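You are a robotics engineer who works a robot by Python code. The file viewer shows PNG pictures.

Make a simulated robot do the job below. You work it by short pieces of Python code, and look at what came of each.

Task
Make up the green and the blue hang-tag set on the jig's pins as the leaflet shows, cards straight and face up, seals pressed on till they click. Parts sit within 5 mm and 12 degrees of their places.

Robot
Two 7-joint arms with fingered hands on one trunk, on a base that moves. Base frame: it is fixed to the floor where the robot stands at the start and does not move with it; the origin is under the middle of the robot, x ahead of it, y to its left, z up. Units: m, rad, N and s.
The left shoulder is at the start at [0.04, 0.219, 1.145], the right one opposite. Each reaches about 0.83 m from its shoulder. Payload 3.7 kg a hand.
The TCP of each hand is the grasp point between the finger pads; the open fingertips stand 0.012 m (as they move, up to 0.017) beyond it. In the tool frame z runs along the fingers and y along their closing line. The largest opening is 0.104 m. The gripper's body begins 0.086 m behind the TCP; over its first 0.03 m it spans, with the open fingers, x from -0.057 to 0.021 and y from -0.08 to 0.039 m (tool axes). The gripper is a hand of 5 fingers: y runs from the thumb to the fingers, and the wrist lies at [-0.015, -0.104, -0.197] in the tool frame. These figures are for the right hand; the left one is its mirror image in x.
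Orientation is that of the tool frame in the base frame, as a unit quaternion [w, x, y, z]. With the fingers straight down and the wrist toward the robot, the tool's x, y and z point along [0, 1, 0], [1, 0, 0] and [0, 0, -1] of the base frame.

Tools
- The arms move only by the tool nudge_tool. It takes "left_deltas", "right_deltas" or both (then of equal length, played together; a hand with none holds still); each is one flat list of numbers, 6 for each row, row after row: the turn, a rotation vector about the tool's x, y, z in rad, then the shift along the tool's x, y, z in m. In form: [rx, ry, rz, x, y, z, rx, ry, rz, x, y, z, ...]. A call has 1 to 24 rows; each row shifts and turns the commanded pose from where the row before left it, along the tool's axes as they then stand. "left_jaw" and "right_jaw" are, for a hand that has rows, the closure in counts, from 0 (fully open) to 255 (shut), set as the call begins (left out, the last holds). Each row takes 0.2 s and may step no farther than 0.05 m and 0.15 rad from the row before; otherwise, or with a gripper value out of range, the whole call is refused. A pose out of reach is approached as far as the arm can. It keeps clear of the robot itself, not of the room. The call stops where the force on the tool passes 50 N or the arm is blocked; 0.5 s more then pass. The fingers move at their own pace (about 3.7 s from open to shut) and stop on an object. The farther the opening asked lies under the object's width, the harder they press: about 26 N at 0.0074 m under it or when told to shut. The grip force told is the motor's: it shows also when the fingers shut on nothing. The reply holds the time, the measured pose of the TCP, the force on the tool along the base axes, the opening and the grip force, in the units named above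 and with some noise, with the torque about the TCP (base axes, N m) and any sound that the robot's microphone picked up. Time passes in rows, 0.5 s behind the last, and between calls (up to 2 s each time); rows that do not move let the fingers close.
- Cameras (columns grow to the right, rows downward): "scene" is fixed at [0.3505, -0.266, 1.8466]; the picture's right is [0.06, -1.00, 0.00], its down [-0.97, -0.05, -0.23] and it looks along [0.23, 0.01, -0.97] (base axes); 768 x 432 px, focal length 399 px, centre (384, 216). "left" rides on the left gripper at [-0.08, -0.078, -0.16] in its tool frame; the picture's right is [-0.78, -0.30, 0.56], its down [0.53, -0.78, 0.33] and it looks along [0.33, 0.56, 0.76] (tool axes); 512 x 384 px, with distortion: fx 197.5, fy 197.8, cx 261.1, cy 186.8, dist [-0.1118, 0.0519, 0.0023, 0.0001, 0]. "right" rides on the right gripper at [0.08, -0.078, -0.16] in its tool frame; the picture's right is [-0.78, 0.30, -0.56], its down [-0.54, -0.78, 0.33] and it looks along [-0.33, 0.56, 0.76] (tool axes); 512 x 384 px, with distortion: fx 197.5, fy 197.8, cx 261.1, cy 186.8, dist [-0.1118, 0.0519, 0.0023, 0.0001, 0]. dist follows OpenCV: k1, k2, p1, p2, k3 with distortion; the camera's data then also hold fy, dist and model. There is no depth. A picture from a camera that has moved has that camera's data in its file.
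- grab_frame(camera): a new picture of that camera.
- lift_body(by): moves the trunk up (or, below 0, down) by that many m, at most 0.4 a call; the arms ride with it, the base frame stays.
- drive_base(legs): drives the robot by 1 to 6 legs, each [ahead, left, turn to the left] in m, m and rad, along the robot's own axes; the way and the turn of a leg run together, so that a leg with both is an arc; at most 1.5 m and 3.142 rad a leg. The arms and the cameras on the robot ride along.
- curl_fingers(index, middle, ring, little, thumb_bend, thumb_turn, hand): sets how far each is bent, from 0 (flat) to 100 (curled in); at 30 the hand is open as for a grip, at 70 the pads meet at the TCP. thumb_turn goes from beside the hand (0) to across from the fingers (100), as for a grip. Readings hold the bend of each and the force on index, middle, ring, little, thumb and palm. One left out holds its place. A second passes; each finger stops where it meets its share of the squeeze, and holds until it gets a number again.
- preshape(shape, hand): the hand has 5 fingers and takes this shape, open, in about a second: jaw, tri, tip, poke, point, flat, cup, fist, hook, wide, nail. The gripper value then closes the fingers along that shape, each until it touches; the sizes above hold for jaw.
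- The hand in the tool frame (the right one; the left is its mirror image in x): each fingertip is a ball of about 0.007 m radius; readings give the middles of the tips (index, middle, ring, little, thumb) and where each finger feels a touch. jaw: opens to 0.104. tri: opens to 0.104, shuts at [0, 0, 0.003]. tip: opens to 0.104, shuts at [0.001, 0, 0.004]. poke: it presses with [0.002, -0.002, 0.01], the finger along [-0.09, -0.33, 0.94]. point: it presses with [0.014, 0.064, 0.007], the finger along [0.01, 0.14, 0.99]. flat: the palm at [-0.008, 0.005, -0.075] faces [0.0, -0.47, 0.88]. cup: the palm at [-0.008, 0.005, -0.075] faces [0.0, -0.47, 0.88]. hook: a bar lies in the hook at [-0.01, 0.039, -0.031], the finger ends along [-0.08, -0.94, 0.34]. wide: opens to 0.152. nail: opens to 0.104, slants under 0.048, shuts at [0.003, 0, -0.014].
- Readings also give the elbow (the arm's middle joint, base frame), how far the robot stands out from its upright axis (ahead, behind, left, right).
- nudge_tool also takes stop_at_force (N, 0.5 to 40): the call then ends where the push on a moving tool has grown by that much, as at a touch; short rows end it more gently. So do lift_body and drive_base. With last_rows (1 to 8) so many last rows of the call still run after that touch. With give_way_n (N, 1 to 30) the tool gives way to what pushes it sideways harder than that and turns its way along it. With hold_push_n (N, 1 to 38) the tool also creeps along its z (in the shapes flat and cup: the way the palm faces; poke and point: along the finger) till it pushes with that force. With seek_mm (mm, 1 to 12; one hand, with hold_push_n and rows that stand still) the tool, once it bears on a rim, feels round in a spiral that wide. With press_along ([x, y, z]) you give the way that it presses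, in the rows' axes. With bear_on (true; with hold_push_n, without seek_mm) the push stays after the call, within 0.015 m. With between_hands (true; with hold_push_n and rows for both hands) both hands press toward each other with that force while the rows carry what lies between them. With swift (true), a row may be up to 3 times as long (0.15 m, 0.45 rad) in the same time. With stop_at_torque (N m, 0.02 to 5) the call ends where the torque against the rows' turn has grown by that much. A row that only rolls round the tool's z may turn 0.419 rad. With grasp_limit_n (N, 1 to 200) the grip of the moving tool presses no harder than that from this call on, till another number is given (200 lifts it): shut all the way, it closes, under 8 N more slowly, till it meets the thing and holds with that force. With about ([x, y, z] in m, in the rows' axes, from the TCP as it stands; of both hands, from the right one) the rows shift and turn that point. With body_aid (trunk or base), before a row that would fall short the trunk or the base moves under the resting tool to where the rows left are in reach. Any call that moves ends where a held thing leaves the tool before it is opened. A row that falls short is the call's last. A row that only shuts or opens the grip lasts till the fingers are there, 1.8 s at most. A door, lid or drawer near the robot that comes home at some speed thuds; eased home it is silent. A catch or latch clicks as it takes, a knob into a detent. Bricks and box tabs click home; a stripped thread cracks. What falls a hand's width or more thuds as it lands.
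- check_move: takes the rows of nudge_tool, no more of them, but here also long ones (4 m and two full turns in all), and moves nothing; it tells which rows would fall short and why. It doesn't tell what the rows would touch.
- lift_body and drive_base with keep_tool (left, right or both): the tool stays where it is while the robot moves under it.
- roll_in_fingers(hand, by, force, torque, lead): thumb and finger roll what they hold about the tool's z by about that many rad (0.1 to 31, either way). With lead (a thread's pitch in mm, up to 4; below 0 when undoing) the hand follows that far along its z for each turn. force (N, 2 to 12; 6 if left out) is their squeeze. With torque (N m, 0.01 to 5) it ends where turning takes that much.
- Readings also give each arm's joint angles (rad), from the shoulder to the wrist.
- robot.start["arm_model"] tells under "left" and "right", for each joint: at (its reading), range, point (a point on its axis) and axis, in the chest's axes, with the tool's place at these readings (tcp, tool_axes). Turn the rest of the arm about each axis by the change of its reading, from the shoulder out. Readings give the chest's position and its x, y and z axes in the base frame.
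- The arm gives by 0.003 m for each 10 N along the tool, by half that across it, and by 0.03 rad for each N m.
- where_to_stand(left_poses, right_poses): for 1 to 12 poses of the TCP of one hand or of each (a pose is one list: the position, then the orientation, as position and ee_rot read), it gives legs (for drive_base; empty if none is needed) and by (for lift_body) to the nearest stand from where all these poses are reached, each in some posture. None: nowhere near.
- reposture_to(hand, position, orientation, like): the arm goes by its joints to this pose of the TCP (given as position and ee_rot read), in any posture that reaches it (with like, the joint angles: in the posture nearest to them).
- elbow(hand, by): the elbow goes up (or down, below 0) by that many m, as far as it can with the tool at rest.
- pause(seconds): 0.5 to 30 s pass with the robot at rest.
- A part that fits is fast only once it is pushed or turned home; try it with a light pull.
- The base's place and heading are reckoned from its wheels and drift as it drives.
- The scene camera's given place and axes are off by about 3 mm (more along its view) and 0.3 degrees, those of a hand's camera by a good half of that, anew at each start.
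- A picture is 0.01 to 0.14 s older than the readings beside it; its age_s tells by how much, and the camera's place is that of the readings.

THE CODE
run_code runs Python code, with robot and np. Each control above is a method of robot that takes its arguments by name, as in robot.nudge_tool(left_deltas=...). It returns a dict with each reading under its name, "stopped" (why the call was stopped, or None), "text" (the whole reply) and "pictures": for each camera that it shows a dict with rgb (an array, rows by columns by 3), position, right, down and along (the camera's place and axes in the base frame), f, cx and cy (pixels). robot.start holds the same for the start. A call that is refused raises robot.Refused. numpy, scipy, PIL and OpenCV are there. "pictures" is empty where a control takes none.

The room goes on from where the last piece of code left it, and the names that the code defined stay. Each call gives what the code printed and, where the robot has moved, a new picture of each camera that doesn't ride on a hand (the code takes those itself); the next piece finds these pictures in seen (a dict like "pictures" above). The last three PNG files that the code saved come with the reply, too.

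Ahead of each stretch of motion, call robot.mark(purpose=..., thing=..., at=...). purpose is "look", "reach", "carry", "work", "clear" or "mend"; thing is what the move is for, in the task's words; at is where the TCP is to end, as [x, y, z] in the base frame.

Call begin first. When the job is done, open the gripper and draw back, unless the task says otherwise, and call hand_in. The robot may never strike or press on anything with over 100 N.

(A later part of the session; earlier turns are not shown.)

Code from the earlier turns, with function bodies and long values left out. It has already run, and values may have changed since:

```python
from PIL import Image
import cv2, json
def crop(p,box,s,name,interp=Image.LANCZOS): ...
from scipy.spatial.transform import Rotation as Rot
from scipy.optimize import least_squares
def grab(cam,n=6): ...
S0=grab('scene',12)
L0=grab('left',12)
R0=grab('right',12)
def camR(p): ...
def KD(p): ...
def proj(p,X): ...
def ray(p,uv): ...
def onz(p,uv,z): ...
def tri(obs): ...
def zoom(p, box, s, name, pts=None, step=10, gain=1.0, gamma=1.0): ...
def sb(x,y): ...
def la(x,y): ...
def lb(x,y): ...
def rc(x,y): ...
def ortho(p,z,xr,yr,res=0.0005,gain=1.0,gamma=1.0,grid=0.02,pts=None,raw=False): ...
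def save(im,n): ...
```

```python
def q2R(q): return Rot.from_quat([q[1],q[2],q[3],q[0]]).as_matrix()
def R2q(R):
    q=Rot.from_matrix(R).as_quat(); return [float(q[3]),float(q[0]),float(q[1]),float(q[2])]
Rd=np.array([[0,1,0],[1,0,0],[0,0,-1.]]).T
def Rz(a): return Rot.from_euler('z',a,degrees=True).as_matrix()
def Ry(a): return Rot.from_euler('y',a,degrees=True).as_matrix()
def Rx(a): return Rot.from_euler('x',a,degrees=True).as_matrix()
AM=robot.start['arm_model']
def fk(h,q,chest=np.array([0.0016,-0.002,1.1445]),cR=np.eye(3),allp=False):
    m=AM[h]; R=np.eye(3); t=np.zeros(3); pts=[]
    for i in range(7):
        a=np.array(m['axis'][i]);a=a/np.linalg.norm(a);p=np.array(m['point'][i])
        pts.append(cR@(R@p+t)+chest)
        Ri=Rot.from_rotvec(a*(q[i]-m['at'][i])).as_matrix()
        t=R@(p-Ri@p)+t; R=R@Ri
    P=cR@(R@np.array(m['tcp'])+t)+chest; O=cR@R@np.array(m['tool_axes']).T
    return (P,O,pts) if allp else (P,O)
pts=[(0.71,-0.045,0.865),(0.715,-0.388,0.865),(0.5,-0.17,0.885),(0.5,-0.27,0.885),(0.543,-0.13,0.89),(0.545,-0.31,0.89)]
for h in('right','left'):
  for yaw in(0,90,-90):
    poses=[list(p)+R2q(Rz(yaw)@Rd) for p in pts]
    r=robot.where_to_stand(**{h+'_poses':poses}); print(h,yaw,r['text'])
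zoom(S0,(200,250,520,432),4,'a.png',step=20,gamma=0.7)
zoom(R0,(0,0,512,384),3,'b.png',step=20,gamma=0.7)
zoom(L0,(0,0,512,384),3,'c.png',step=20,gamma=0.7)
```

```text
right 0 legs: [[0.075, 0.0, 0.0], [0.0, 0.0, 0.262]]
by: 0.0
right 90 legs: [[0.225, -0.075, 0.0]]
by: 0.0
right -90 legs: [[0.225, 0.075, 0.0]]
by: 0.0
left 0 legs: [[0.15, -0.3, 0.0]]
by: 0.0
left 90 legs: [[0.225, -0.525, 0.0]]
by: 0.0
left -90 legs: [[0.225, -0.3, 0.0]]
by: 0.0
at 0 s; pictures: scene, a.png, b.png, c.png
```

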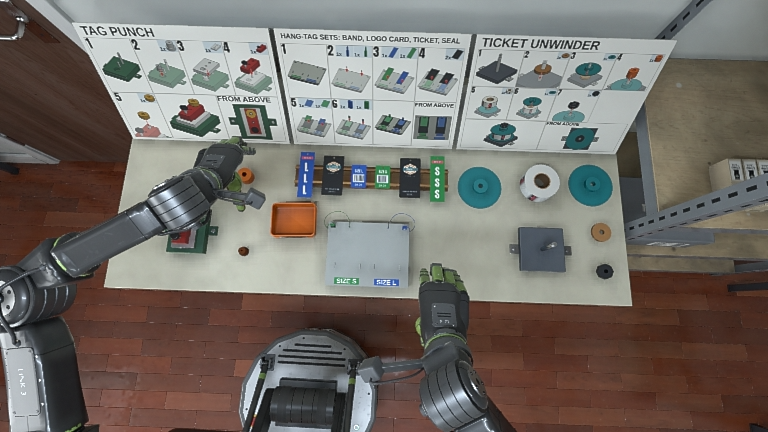

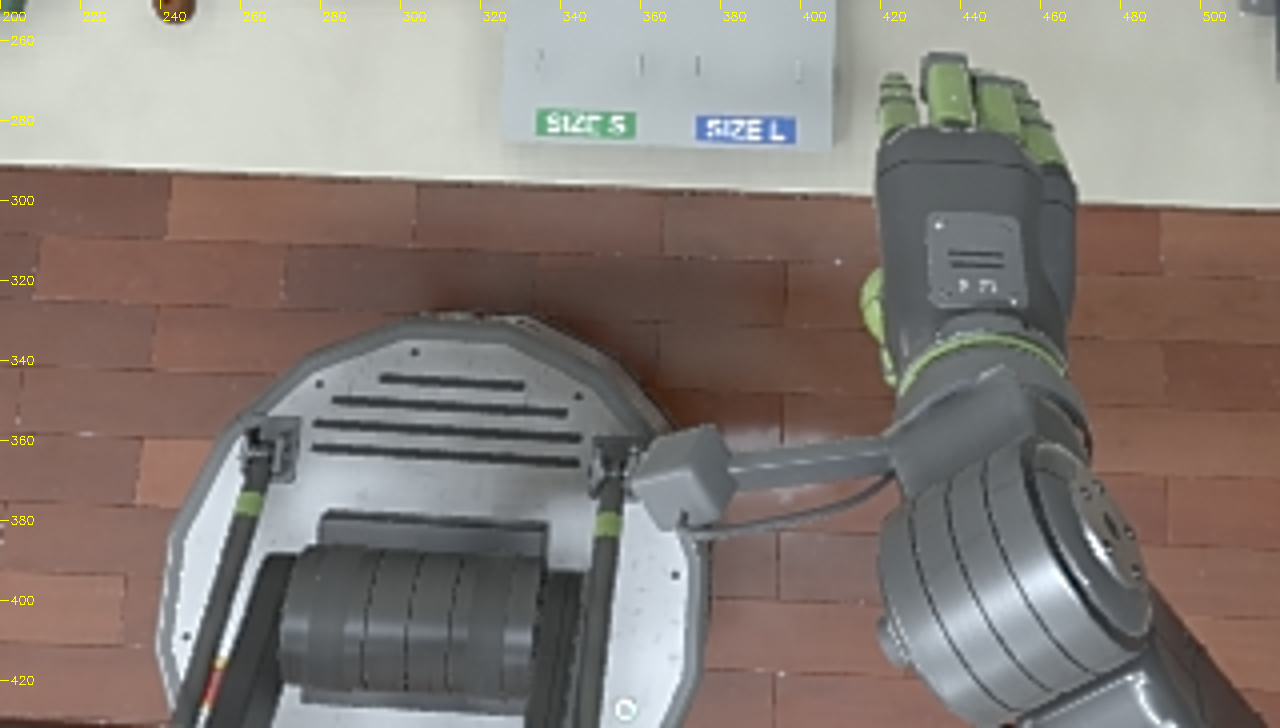

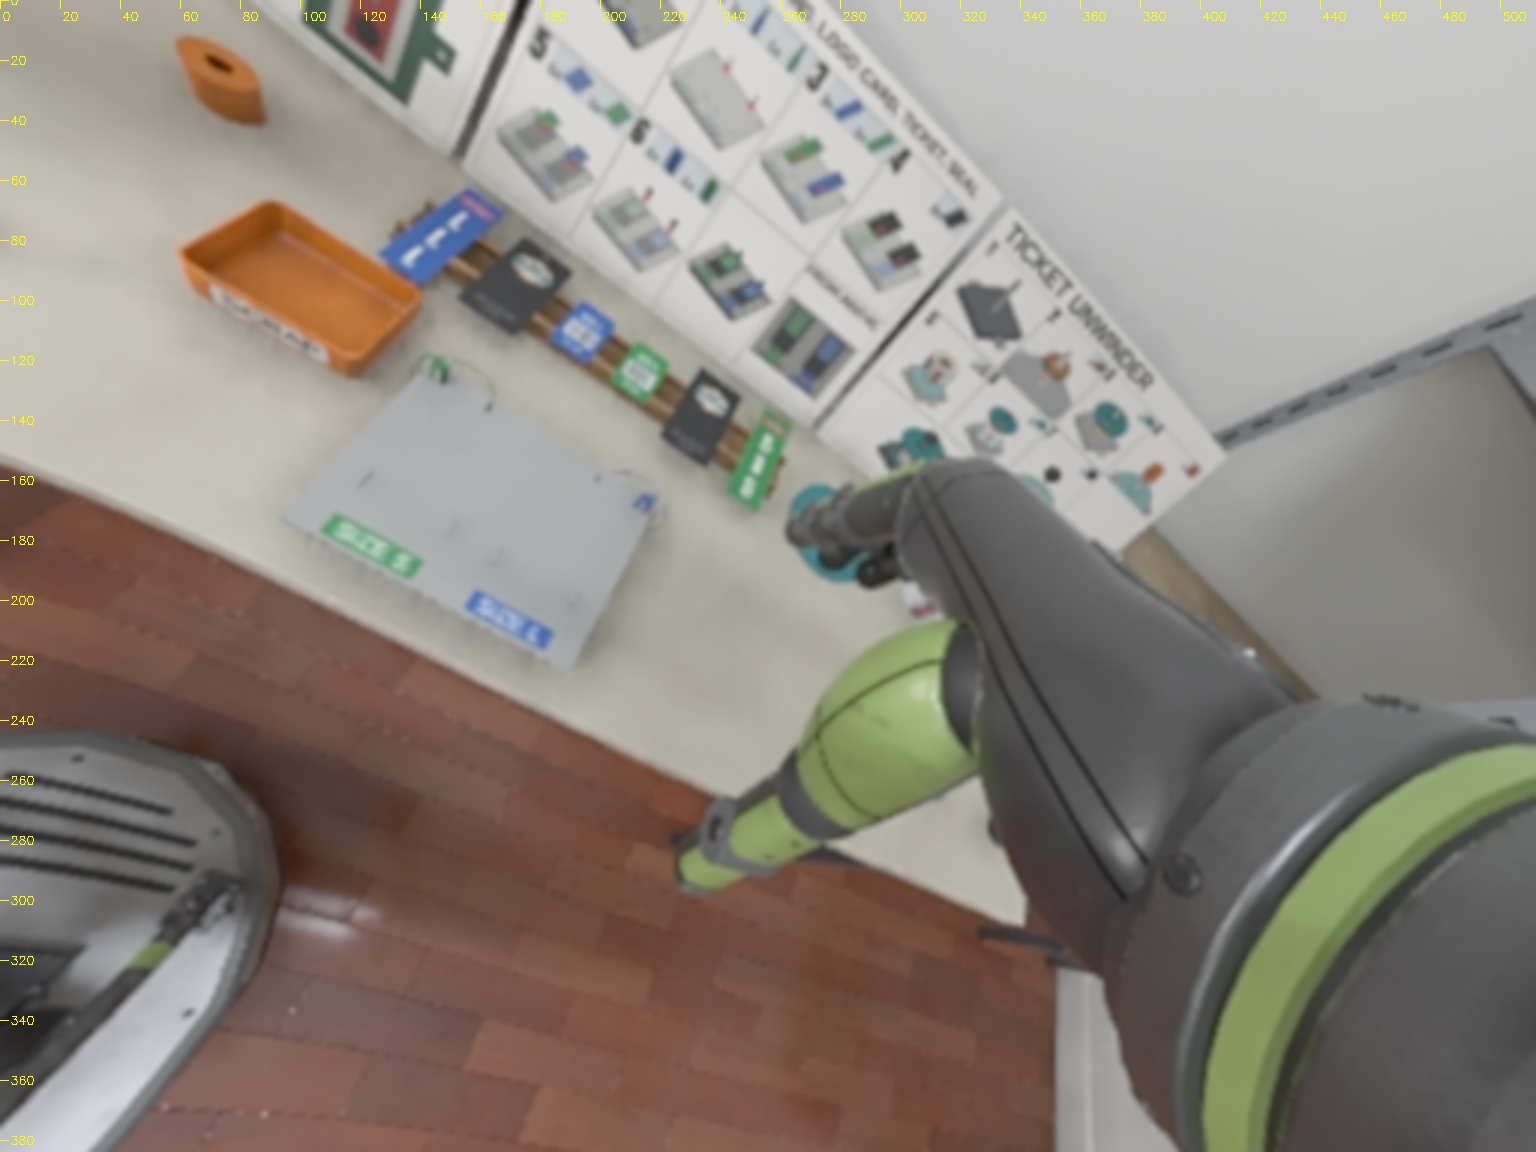

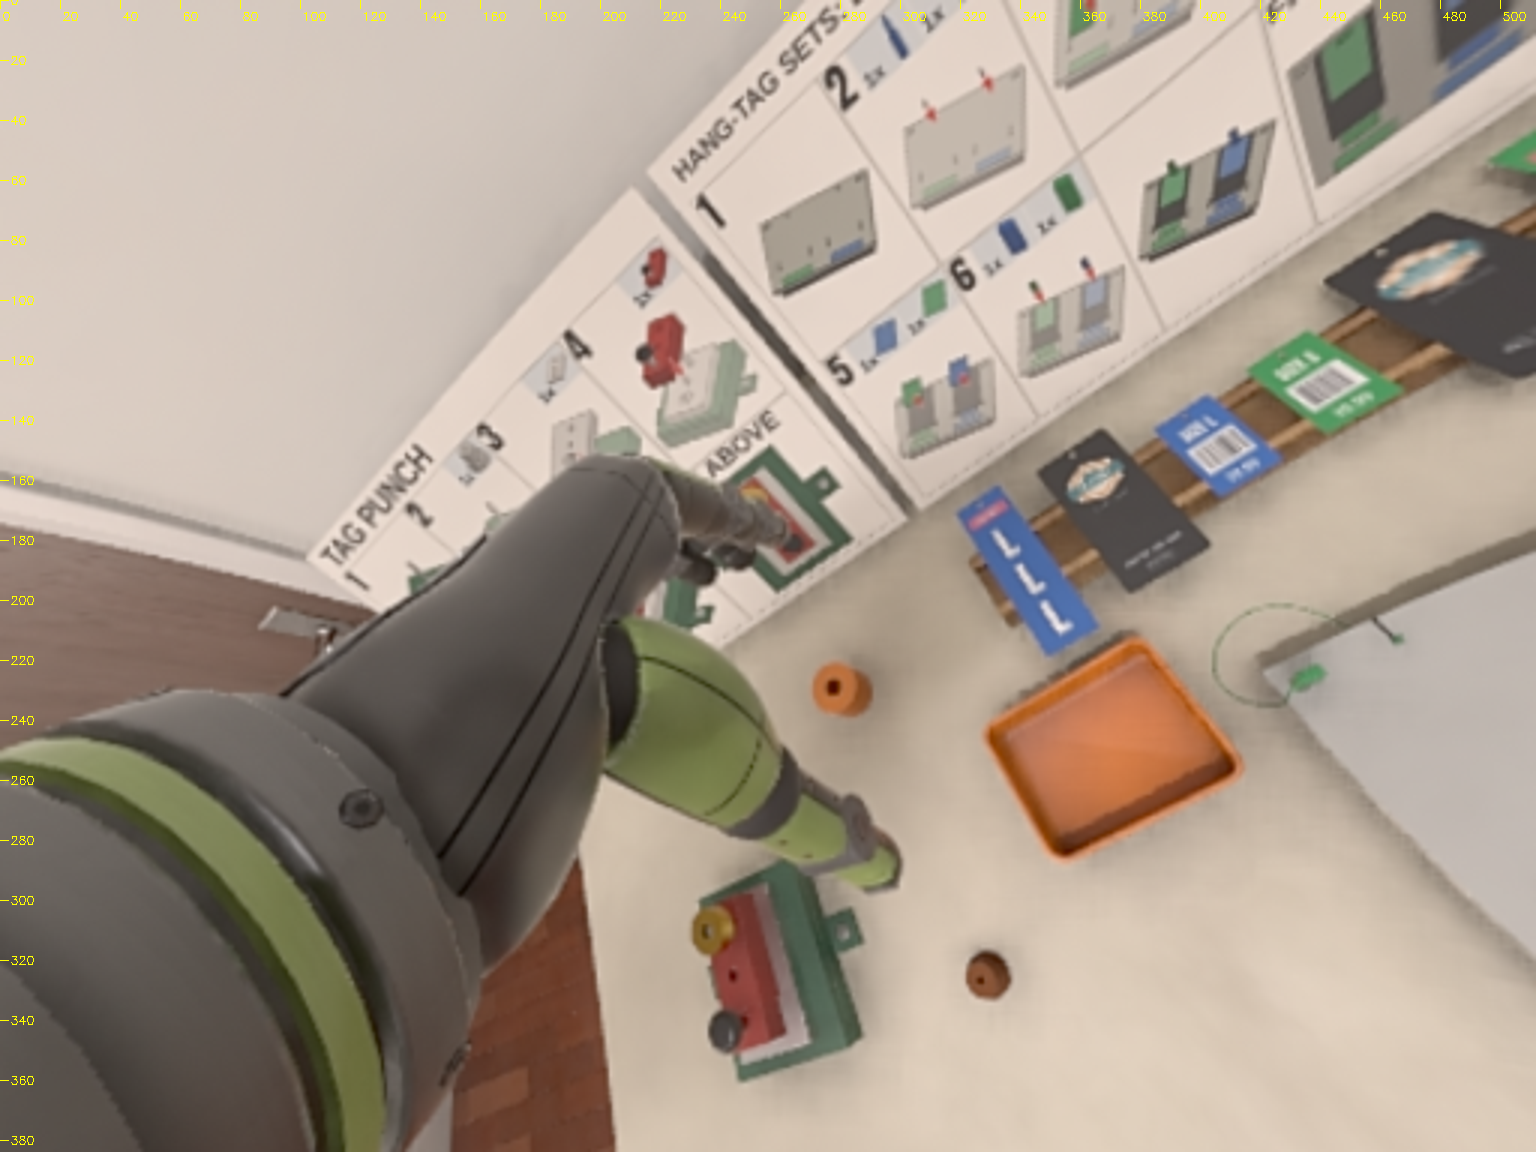

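```python
def rows_between(p0,R0_,p1,R1,n):
    out=[];rv=Rot.from_matrix(R0_.T@R1).as_rotvec();Rc=R0_.copy()
    for i in range(n):
        out+=list(rv/n)+list(Rc.T@((np.array(p1)-p0)/n)); Rc=Rc@Rot.from_rotvec(rv/n).as_matrix()
    return [float(v) for v in out]
st=robot.start
pts=[(0.683,-0.388,0.93),(0.683,-0.388,0.865),(0.487,-0.171,0.885),(0.677,-0.045,0.865),(0.489,-0.27,0.885),(0.543,-0.13,0.89),(0.545,-0.31,0.89)]
def tryopt(h,yaw,b,dz=0):
    p=np.array(st[h+'_position']);R=q2R(st[h+'_ee_rot']);rows=[]
    B=Rz(b[2])
    for q in pts:
        p1=B.T@(np.array(q)-[b[0],b[1],dz]);R1=B.T@Rz(yaw+1)@Rd
        rows+=rows_between(p,R,p1,R1,1);p,R=p1,R1
    r=robot.check_move(**{h+'_deltas':rows}); print(h,yaw,b,dz,'\n  ',r['text'])
    return r
r=tryopt('right',-90,(0.2,0.075,0))
print(r.keys())
tryopt('right',-90,(0.2,0.05,-20))
tryopt('right',-90,(0.15,0.075,0))
tryopt('left',90,(0.2,-0.42,0))
tryopt('left',0,(0.15,-0.3,0))
ps=[robot.grab_frame(camera='right')['pictures']['right'] for _ in range(6)]
for p in ps: print(p['position'],p['along'],p['rgb'].mean())
```

```text
right -90 (0.2, 0.075, 0) 0 
   right hand would fall short: row 4, 5, 6 (row 4: joint 1, 2 at its end (1 is at the shoulder); short by 0.216 m and 0.0 rad; another posture of the arm reaches the last pose; with body_aid the robot looks for a place from which the rows are in reach)
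right fingertips at the last pose, as now bent (base frame): [[0.351, -0.441, 0.888], [0.334, -0.443, 0.887], [0.317, -0.443, 0.891], [0.302, -0.441, 0.91], [0.343, -0.324, 0.888]]
dict_keys(['stopped', 'text', 'right hand would fall short', 'right fingertips at the last pose, as now bent (base frame)', 'pictures'])
right -90 (0.2, 0.05, -20) 0 
   right hand would fall short: row 1, 2, 3, 4, 5, 6, 7 (row 1: joint 1, 2 at its end (1 is at the shoulder); short by 0.055 m and 0.209 rad; another posture of the arm reaches the last pose; with body_aid the robot looks for a place from which the rows are in reach)
right fingertips at the last pose, as now bent (base frame): [[0.472, -0.271, 0.887], [0.457, -0.278, 0.886], [0.441, -0.284, 0.89], [0.426, -0.287, 0.909], [0.425, -0.164, 0.888]]
right -90 (0.15, 0.075, 0) 0 
   right hand would fall short: row 4, 5, 6 (row 4: joint 1, 2 at its end (1 is at the shoulder); short by 0.219 m and 0.0 rad; another posture of the arm reaches the last pose; with body_aid the robot looks for a place from which the rows are in reach)
right fingertips at the last pose, as now bent (base frame): [[0.401, -0.441, 0.887], [0.384, -0.443, 0.886], [0.367, -0.443, 0.89], [0.352, -0.441, 0.909], [0.393, -0.324, 0.888]]
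left 90 (0.2, -0.42, 0) 0 
   every row is in reach
left fingertips at the last pose, as now bent (base frame): [[0.349, 0.169, 0.887], [0.332, 0.17, 0.886], [0.315, 0.171, 0.89], [0.3, 0.168, 0.909], [0.345, 0.052, 0.888]]
left 0 (0.15, -0.3, 0) 0 
   left hand would fall short: row 3 (row 3: joint 4 at its end (1 is at the shoulder); short by 0.014 m and 0.0 rad; another posture of the arm reaches the last pose; with body_aid the robot looks for a place from which the rows are in reach)
left fingertips at the last pose, as now bent (base frame): [[0.452, -0.014, 0.888], [0.453, 0.003, 0.887], [0.454, 0.02, 0.891], [0.45, 0.035, 0.91], [0.335, -0.01, 0.889]]
[ 0.2772 -0.2606  1.2964] [ 0.5532 -0.3347 -0.7629] 111.06241692437067
[ 0.2772 -0.2606  1.2964] [ 0.5532 -0.3347 -0.7629] 116.49983045789931
[ 0.2772 -0.2606  1.2964] [ 0.5532 -0.3347 -0.7629] 109.83233303493924
[ 0.2772 -0.2606  1.2964] [ 0.5532 -0.3347 -0.7629] 121.69264729817708
[ 0.2772 -0.2606  1.2964] [ 0.5532 -0.3347 -0.7629] 113.2596927218967
[ 0.2772 -0.2606  1.2964] [ 0.5532 -0.3347 -0.7629] 100.38739352756076
at 0 s; pictures: scene
```

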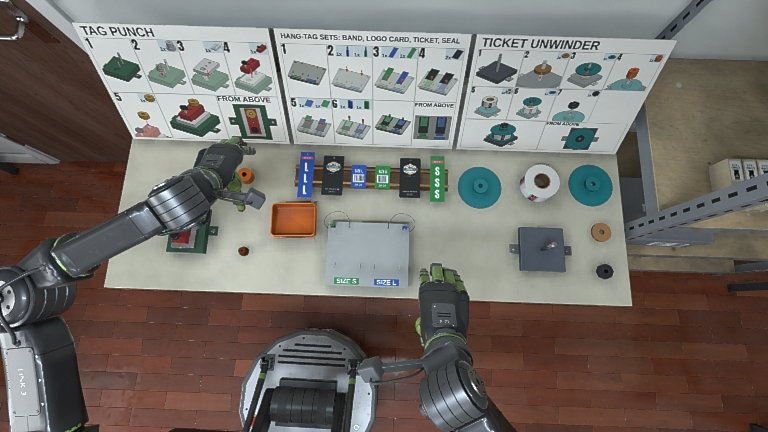

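```python
print('leaflet TL',*tri([(S0,(273.6,28.4)),(L0,(215.8,57.5))]))
print('leaflet TR',*tri([(S0,(472.5,34.3)),(R0,(334,64.5))]))
print('leaflet BL',*tri([(S0,(294,144.2)),(L0,(306.5,170.5)),(R0,(154,54))]))
print('table corners',onz(S0,[(103.5,286.5),(632,305.5),(616,155)],0.835))
print('post rays',onz(S0,[(640,221),(700,203),(765,184)],1.0),onz(S0,[(640,221),(700,203),(765,184)],0.5))
print('back post S',onz(S0,[(668,32),(698,2)],0.8),' R',onz(R0,[(415,142),(505,104)],0.8))
print('leg R',onz(R0,[(358,325),(358,380)],0.0),onz(R0,[(358,325),(358,380)],0.5))
for b in[(0.15,-0.45,0),(0.17,-0.42,0),(0.17,-0.38,0),(0.15,-0.40,0),(0.12,-0.45,0),(0.17,-0.45,0)]:
    r=tryopt('left',90,b)
zoom(S0,(560,0,768,330),4,'a.png',step=20,gamma=0.7)
```

```text
leaflet TL [0.9231 0.001  1.1091] [ 0.4638  0.0557 -0.3974  0.1805]
leaflet TR [ 0.9294 -0.4213  1.1127] [-0.1366 -0.0391  0.1371  0.1412]
leaflet BL [ 0.7653 -0.0028  0.8552] [-0.0288  1.0192 -0.8802 -0.9838 -0.1716  0.4958]
table corners [[ 0.3702  0.4374  0.835 ]
 [ 0.3967 -0.8776  0.835 ]
 [ 0.7936 -0.8693  0.835 ]]
post rays [[ 0.5704 -0.8109  1.    ]
 [ 0.6185 -0.9463  1.    ]
 [ 0.6706 -1.096   1.    ]] [[ 0.7003 -1.1328  0.5   ]
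 [ 0.7768 -1.348   0.5   ]
 [ 0.8596 -1.5862  0.5   ]]
back post S [[ 1.2167 -1.0783  0.8   ]
 [ 1.3294 -1.1824  0.8   ]]  R [[ 2.4527 -2.1299  0.8   ]
 [-6.6426  5.6911  0.8   ]]
leg R [[ 0.5181 -2.2988  0.    ]
 [ 0.1283 -2.3036  0.    ]] [[ 0.4252 -1.5127  0.5   ]
 [ 0.1857 -1.5157  0.5   ]]
left 90 (0.15, -0.45, 0) 0 
   every row is in reach
left fingertips at the last pose, as now bent (base frame): [[0.399, 0.199, 0.887], [0.382, 0.2, 0.886], [0.365, 0.201, 0.89], [0.35, 0.198, 0.909], [0.395, 0.082, 0.889]]
left 90 (0.17, -0.42, 0) 0 
   every row is in reach
left fingertips at the last pose, as now bent (base frame): [[0.379, 0.169, 0.887], [0.362, 0.17, 0.886], [0.345, 0.171, 0.89], [0.33, 0.168, 0.909], [0.375, 0.052, 0.889]]
left 90 (0.17, -0.38, 0) 0 
   every row is in reach
left fingertips at the last pose, as now bent (base frame): [[0.379, 0.129, 0.887], [0.362, 0.13, 0.886], [0.345, 0.131, 0.89], [0.33, 0.128, 0.909], [0.375, 0.012, 0.889]]
left 90 (0.15, -0.4, 0) 0 
   every row is in reach
left fingertips at the last pose, as now bent (base frame): [[0.399, 0.149, 0.887], [0.382, 0.15, 0.886], [0.365, 0.151, 0.89], [0.35, 0.148, 0.909], [0.395, 0.032, 0.889]]
left 90 (0.12, -0.45, 0) 0 
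   every row is in reach
left fingertips at the last pose, as now bent (base frame): [[0.429, 0.199, 0.887], [0.412, 0.2, 0.886], [0.395, 0.201, 0.89], [0.38, 0.198, 0.909], [0.425, 0.082, 0.889]]
left 90 (0.17, -0.45, 0) 0 
   every row is in reach
left fingertips at the last pose, as now bent (base frame): [[0.379, 0.199, 0.887], [0.362, 0.2, 0.886], [0.345, 0.201, 0.89], [0.33, 0.198, 0.909], [0.375, 0.082, 0.888]]
at 0 s; pictures: scene, a.png
```

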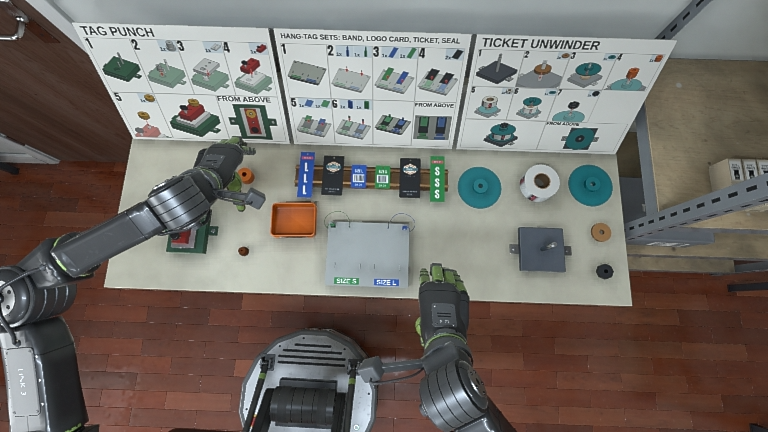

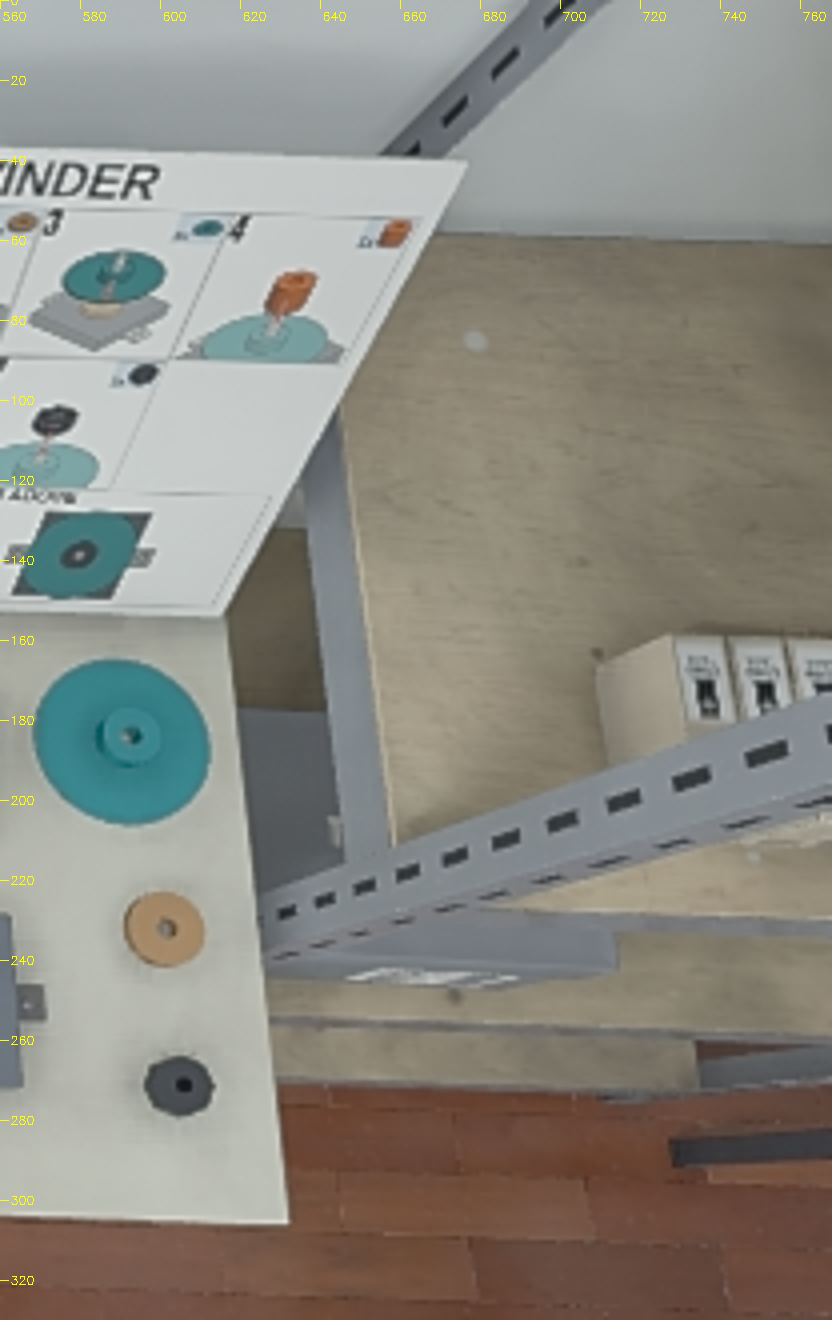

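```python
LOG=[]
def show(r,h='left',keys=('position','ee_rot','ft_force','width','gripper_force','finger forces','fingertips','joint angles')):
    print('t',r.get('t'),'stopped:',r['stopped'])
    for k in keys: print('  ',k,r.get(h+'_'+k))
    for k in r:
        if 'sound' in k or 'heard' in k or 'touch' in k or 'mean' in k: print('  ',k,r[k])
robot.mark(purpose='reach',thing='green band',at=[0.757,-0.396,1.091])
r=robot.drive_base(legs=[[0.17,-0.42,0.0]]); print(r['text'])
r=robot.preshape(shape='tri',hand='left'); print(r['text'])
L1=grab('left',10)
print(L1['position'])
zoom(L1,(0,0,512,384),3,'a.png',step=20,gamma=0.8)
```

```text
t: 3.4
left_position: [0.7607, -0.4007, 1.0901]
left_ee_rot: [-0.002, 0.706, 0.708, 0.0]
left_ft_force: [0.3, -0.5, 0.6]
left_moment: [-0.03, -0.01, 0.05]
left_width: 0.1039
left_gripper_force: 0.0
left_shape: jaw
left_bend: [30.0, 30.0, 30.0, 30.0, 30.0, 97.0]
left_finger forces: [0.1, 0.1, 0.0, 0.1, 0.0, 0.0]
left_fingertips: [[-0.0067, 0.0579, 0.0033], [0.0105, 0.0589, 0.0044], [0.0281, 0.0605, 0.0003], [0.043, 0.0569, -0.0192], [-0.0001, -0.0591, 0.0022]]
left_joint angles: [1.784, 0.279, -1.412, 1.374, -1.983, 1.522, -2.072]
left_elbow: [0.5168, -0.137, 1.2139]
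right_position: [0.5331, -0.7646, 1.1338]
right_ee_rot: [-0.002, 0.706, 0.709, 0.0]
right_ft_force: [0.3, 0.0, 0.1]
right_moment: [0.03, 0.01, -0.04]
right_width: 0.1035
right_gripper_force: 0.2
right_shape: jaw
right_bend: [30.0, 30.0, 30.0, 30.0, 30.0, 97.0]
right_finger forces: [0.0, 0.1, 0.0, 0.1, 0.0, 0.1]
right_fingertips: [[0.0059, 0.0577, 0.0031], [-0.0107, 0.0585, 0.0032], [-0.0278, 0.0588, -0.0002], [-0.043, 0.0567, -0.0194], [0.0001, -0.0589, 0.0021]]
right_joint angles: [0.159, 1.768, 0.48, 2.199, -1.438, 1.457, -2.428]
right_elbow: [0.2203, -0.9534, 1.2202]
trunk travel left (down, up): [-0.382, 0.09]
robot x, y, heading: [0.1742, -0.4245, 0.008]
stands out: [0.663, 0.355, 0.354, 0.604]
chest position: [0.1767, -0.428, 1.145]
chest axes: [[1.0, 0.0047, -0.0019], [-0.0047, 1.0, 0.0023], [0.0019, -0.0023, 1.0]]
t: 4.2
left_position: [0.7606, -0.4002, 1.0913]
left_ee_rot: [-0.001, 0.705, 0.709, 0.0]
left_ft_force: [0.2, 0.6, 0.5]
left_moment: [0.01, 0.0, -0.01]
left_width: 0.1021
left_gripper_force: 0.2
left_shape: tri
left_bend: [31.0, 30.0, 94.0, 92.0, 30.0, 97.0]
left_finger forces: [0.0, 0.0, 0.0, 0.0, 0.0, 0.0]
left_fingertips: [[-0.0095, 0.0583, 0.0024], [0.0096, 0.0584, 0.0036], [0.0244, -0.0073, -0.0525], [0.0372, -0.0096, -0.0551], [-0.0001, -0.0591, 0.0022]]
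left_joint angles: [1.784, 0.281, -1.412, 1.375, -1.983, 1.522, -2.07]
left_elbow: [0.5168, -0.137, 1.2139]
right_position: [0.5317, -0.7636, 1.1355]
right_ee_rot: [-0.001, 0.706, 0.709, 0.0]
right_ft_force: [0.0, -0.5, -0.4]
right_moment: [-0.03, 0.0, -0.01]
right_width: 0.1035
right_gripper_force: 0.0
right_shape: jaw
right_bend: [30.0, 30.0, 30.0, 30.0, 30.0, 97.0]
right_finger forces: [0.0, 0.0, 0.1, 0.0, 0.0, 0.1]
right_fingertips: [[0.0059, 0.0577, 0.0031], [-0.0107, 0.0585, 0.0032], [-0.0278, 0.0588, -0.0002], [-0.043, 0.0567, -0.0194], [0.0001, -0.0589, 0.0021]]
right_joint angles: [0.161, 1.768, 0.48, 2.199, -1.438, 1.457, -2.428]
right_elbow: [0.2203, -0.9534, 1.2202]
trunk travel left (down, up): [-0.382, 0.09]
robot x, y, heading: [0.1742, -0.4245, 0.008]
stands out: [0.663, 0.355, 0.356, 0.603]
chest position: [0.1773, -0.4283, 1.1441]
chest axes: [[1.0, 0.0047, -0.0015], [-0.0047, 1.0, 0.0015], [0.0016, -0.0015, 1.0]]
[ 0.684  -0.4815  1.2507]
at 4 s; pictures: scene, a.png
```

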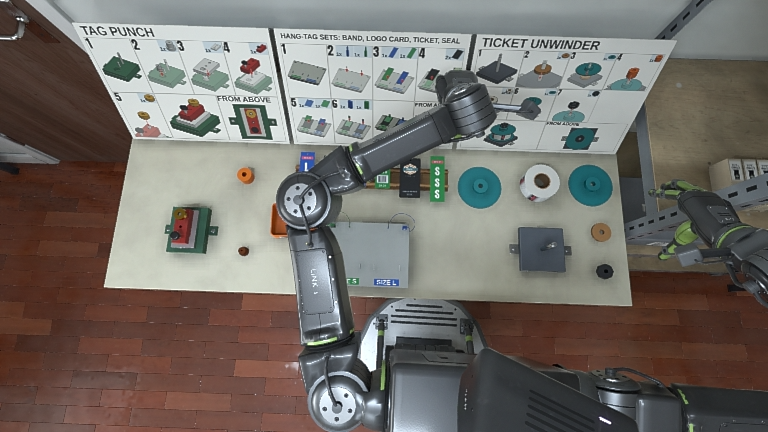

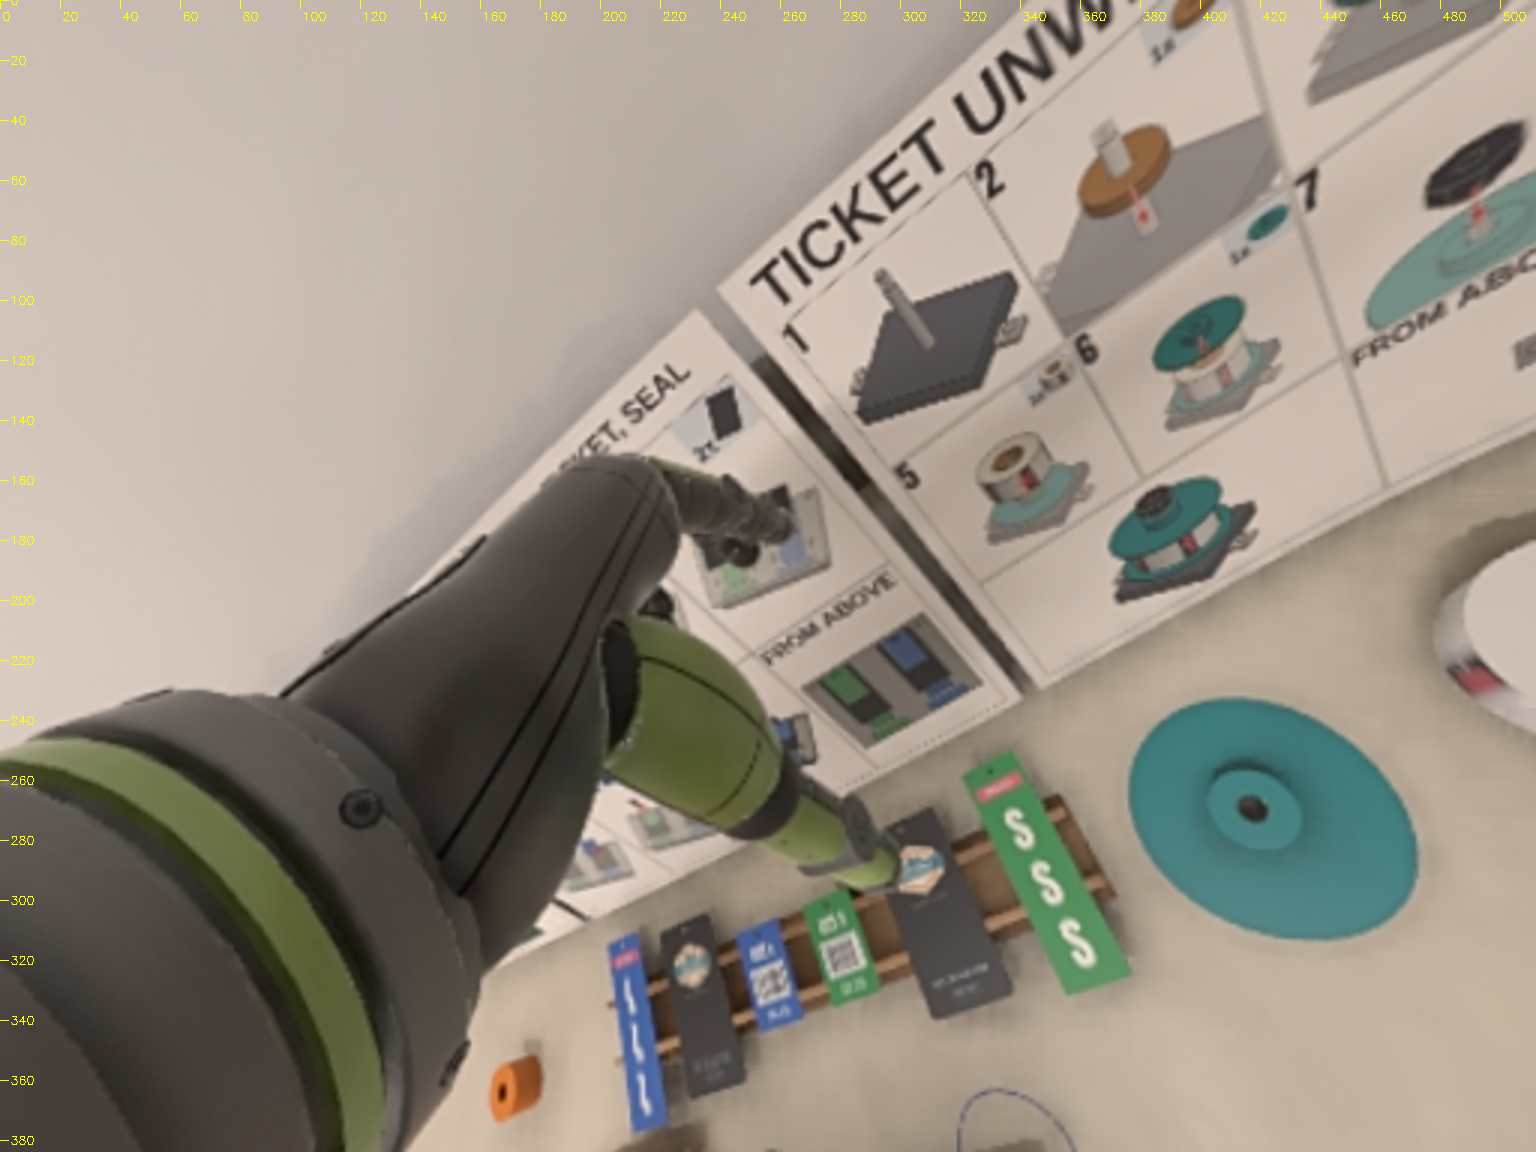

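```python
R1=grab('right',10); print(R1['position'],R1['along'])
save(ortho(L1,0.861,(0.55,0.78),(-0.45,0.0),0.0003,grid=0.02),'a.png')
save(ortho(R1,0.861,(0.37,0.76),(-0.44,0.04),0.00035,grid=0.04),'b.png')
for P,rr in((L0,st),(L1,r)):
    Rt=q2R(rr['left_ee_rot']); print((Rt.T@camR(P)).T, Rt.T@(P['position']-rr['left_position']))
```

```text
[ 0.454  -0.6847  1.2961] [ 0.5556 -0.3304 -0.763 ]
[[-0.7756 -0.2956  0.5578]
 [ 0.5348 -0.777   0.3319]
 [ 0.3353  0.5557  0.7607]] [-0.0788 -0.078  -0.16  ]
[[-0.776  -0.2968  0.5566]
 [ 0.5346 -0.7777  0.3307]
 [ 0.3347  0.5542  0.7621]] [-0.0806 -0.0773 -0.1594]
at 4 s; pictures: a.png, b.png
```

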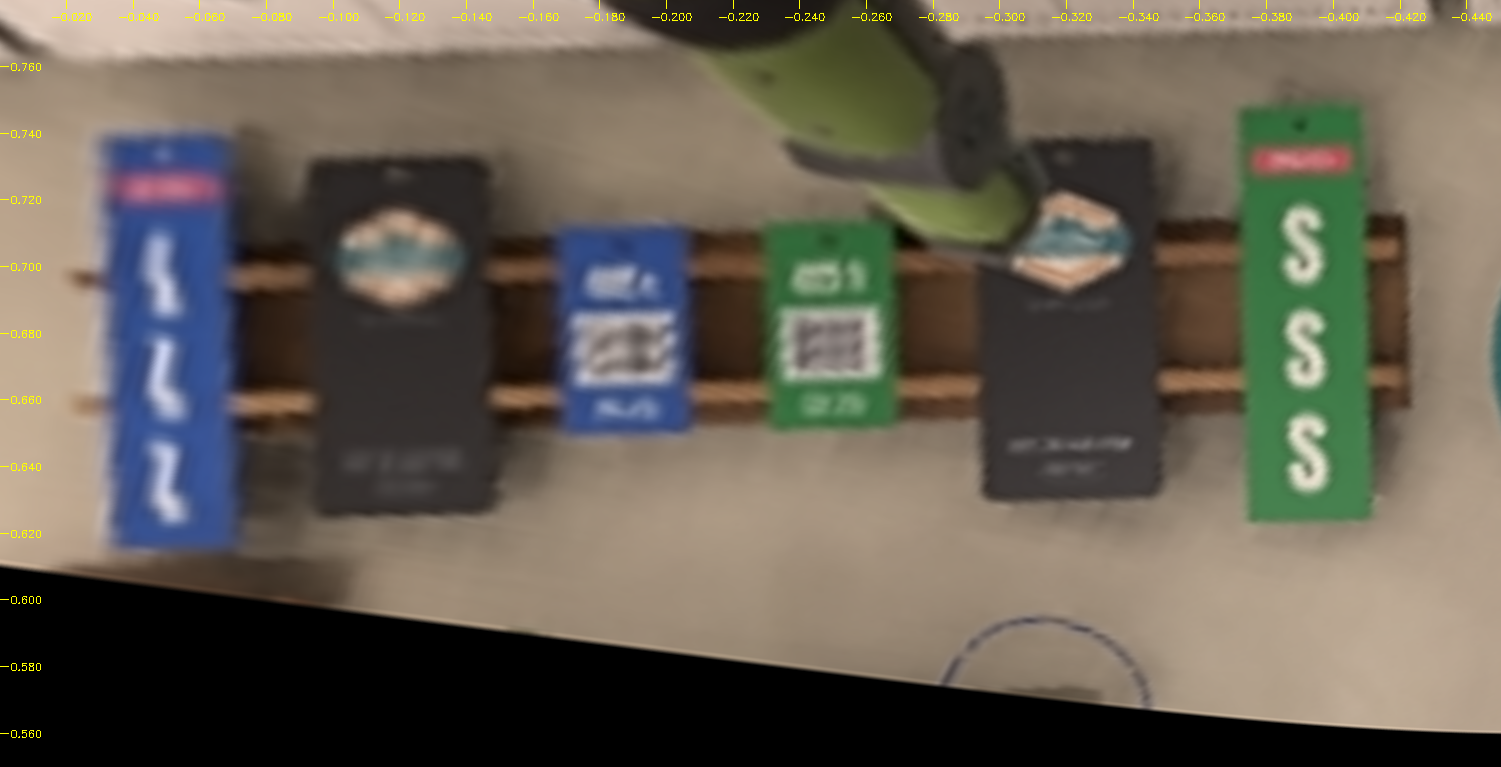

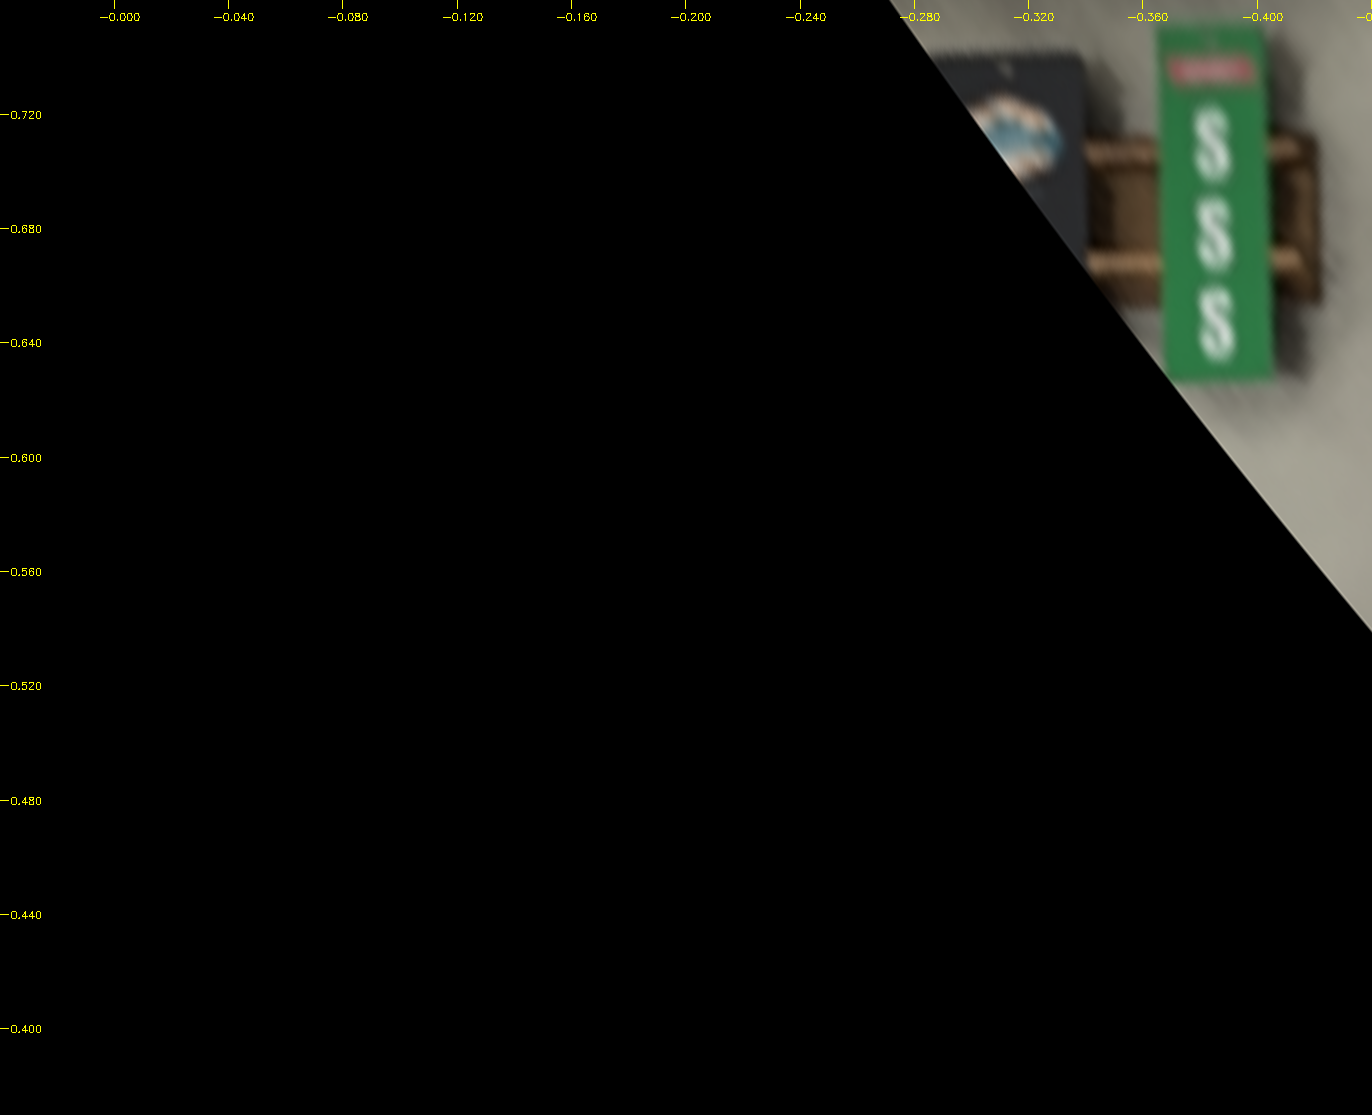

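```python
from scipy.interpolate import CubicSpline, PchipInterpolator
from scipy.spatial.transform import Slerp
def orth(M):
    u,_,vt=np.linalg.svd(M); return u@vt
Rtc=orth(np.array([[-0.7758,-0.2962,0.5572],[0.5347,-0.7773,0.3313],[0.335,0.555,0.7614]]).T); ptc=np.array([-0.08,-0.078,-0.16])
def toolpose(P):
    R=camR(P)@Rtc.T; return P['position']-R@ptc,R
cmd=list(toolpose(L1)); print(cmd)
def mkrows(poses,start=None):
    p,R=start if start is not None else cmd
    out=[]
    for p1,R1 in poses:
        out+=list(Rot.from_matrix(R.T@R1).as_rotvec())+list(R.T@(np.array(p1)-p)); p,R=np.array(p1),R1
    return [float(v) for v in out]
def ease(n,k=0.6):
    t=np.arange(1,n+1)/n; return (1-k)*t+k*(3*t*t-2*t**3)
def bez(ctrl,R1,n,k=0.6):
    C=np.array([cmd[0]]+[np.array(c,float) for c in ctrl]); from math import comb
    m=len(C)-1; u=np.linspace(0,1,400)
    B=sum(comb(m,i)*(u**i*(1-u)**(m-i))[:,None]*C[i] for i in range(m+1))
    s=np.r_[0,np.cumsum(np.linalg.norm(np.diff(B,axis=0),axis=1))]; s=s/s[-1] if s[-1]>1e-9 else u
    e=ease(n,k); sl=Slerp([0,1],Rot.from_matrix([cmd[1],R1]))
    return [(np.array([np.interp(t,s,B[:,j]) for j in range(3)]),sl(min(t,1)).as_matrix()) for t in e]
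def go(poses,**kw):
    global last
    r=robot.nudge_tool(left_deltas=mkrows(poses),**kw)
    cmd[0],cmd[1]=np.array(poses[-1][0],float),poses[-1][1]
    last=r
    if r['stopped']: print('STOPPED',r['stopped'])
    return r
VIEWS={}
def look(name,n=10,quiet=False):
    P=grab('left',n); P['r']={k:v for k,v in last.items() if k!='pictures'}; P['cmd']=(cmd[0].copy(),cmd[1].copy()); VIEWS[name]=P
    p,R=toolpose(P)
    if not quiet:
        print(name,'cmd',cmd[0],'cam-cmd mm',(p-cmd[0])*1e3,'read-cmd mm',(np.array(last['left_position'])-cmd[0])*1e3,'rot mrad',Rot.from_matrix(R@cmd[1].T).as_rotvec()*1e3)
    return P
Rw=Rz(91.3)@Rd
tgt=np.array([0.686,-0.390,0.95])
poses=bez([[0.70,-0.392,1.03],tgt],Rw,14,k=0.5)
print(robot.check_move(left_deltas=mkrows(poses))['text'])
robot.mark(purpose='reach',thing='green band',at=[0.686,-0.390,0.865])
r=go(poses,left_jaw=130); show(r)
P=look('gb_h1'); print(grab('right',1)['position'],r['chest position'])
zoom(P,(0,0,512,384),3,'a.png',step=20,gamma=0.8)
save(ortho(P,0.861,(0.5,0.78),(-0.45,-0.05),0.0003,grid=0.02),'b.png')
```

```text
[array([ 0.7612, -0.4009,  1.0906]), array([[-0.0056,  1.    , -0.0025],
       [ 1.    ,  0.0056,  0.001 ],
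       [ 0.001 , -0.0024, -1.    ]])]
every row is in reach
left fingertips at the last pose, as now bent (base frame): [[0.692, -0.33, 0.948], [0.674, -0.329, 0.947], [0.66, -0.395, 1.004], [0.649, -0.399, 1.006], [0.686, -0.447, 0.949]]
t 8.2 stopped: None
   position [0.6852, -0.3877, 0.9521]
   ee_rot [0.001, -0.01, 1.0, 0.001]
   ft_force [-0.1, -0.3, 0.4]
   width 0.0506
   gripper_force 0.1
   finger forces [0.0, 0.1, 0.0, 0.1, 0.0, 0.0]
   fingertips [[-0.0095, 0.0317, 0.0038], [0.0083, 0.0329, 0.0043], [0.0258, -0.006, -0.0554], [0.0361, -0.0084, -0.0618], [-0.0001, -0.0324, 0.0025]]
   joint angles [1.733, -0.04, -1.819, 1.126, -1.597, 2.0, -0.471]
gb_h1 cmd [ 0.686 -0.39   0.95 ] cam-cmd mm [-0.3034  4.275   2.2025] read-cmd mm [-0.8  2.3  2.1] rot mrad [ 4.7127 -3.1859 -4.3803]
[ 0.454  -0.6848  1.296 ] [0.1751, -0.4282, 1.1438]
at 8 s; pictures: scene, a.png, b.png
```

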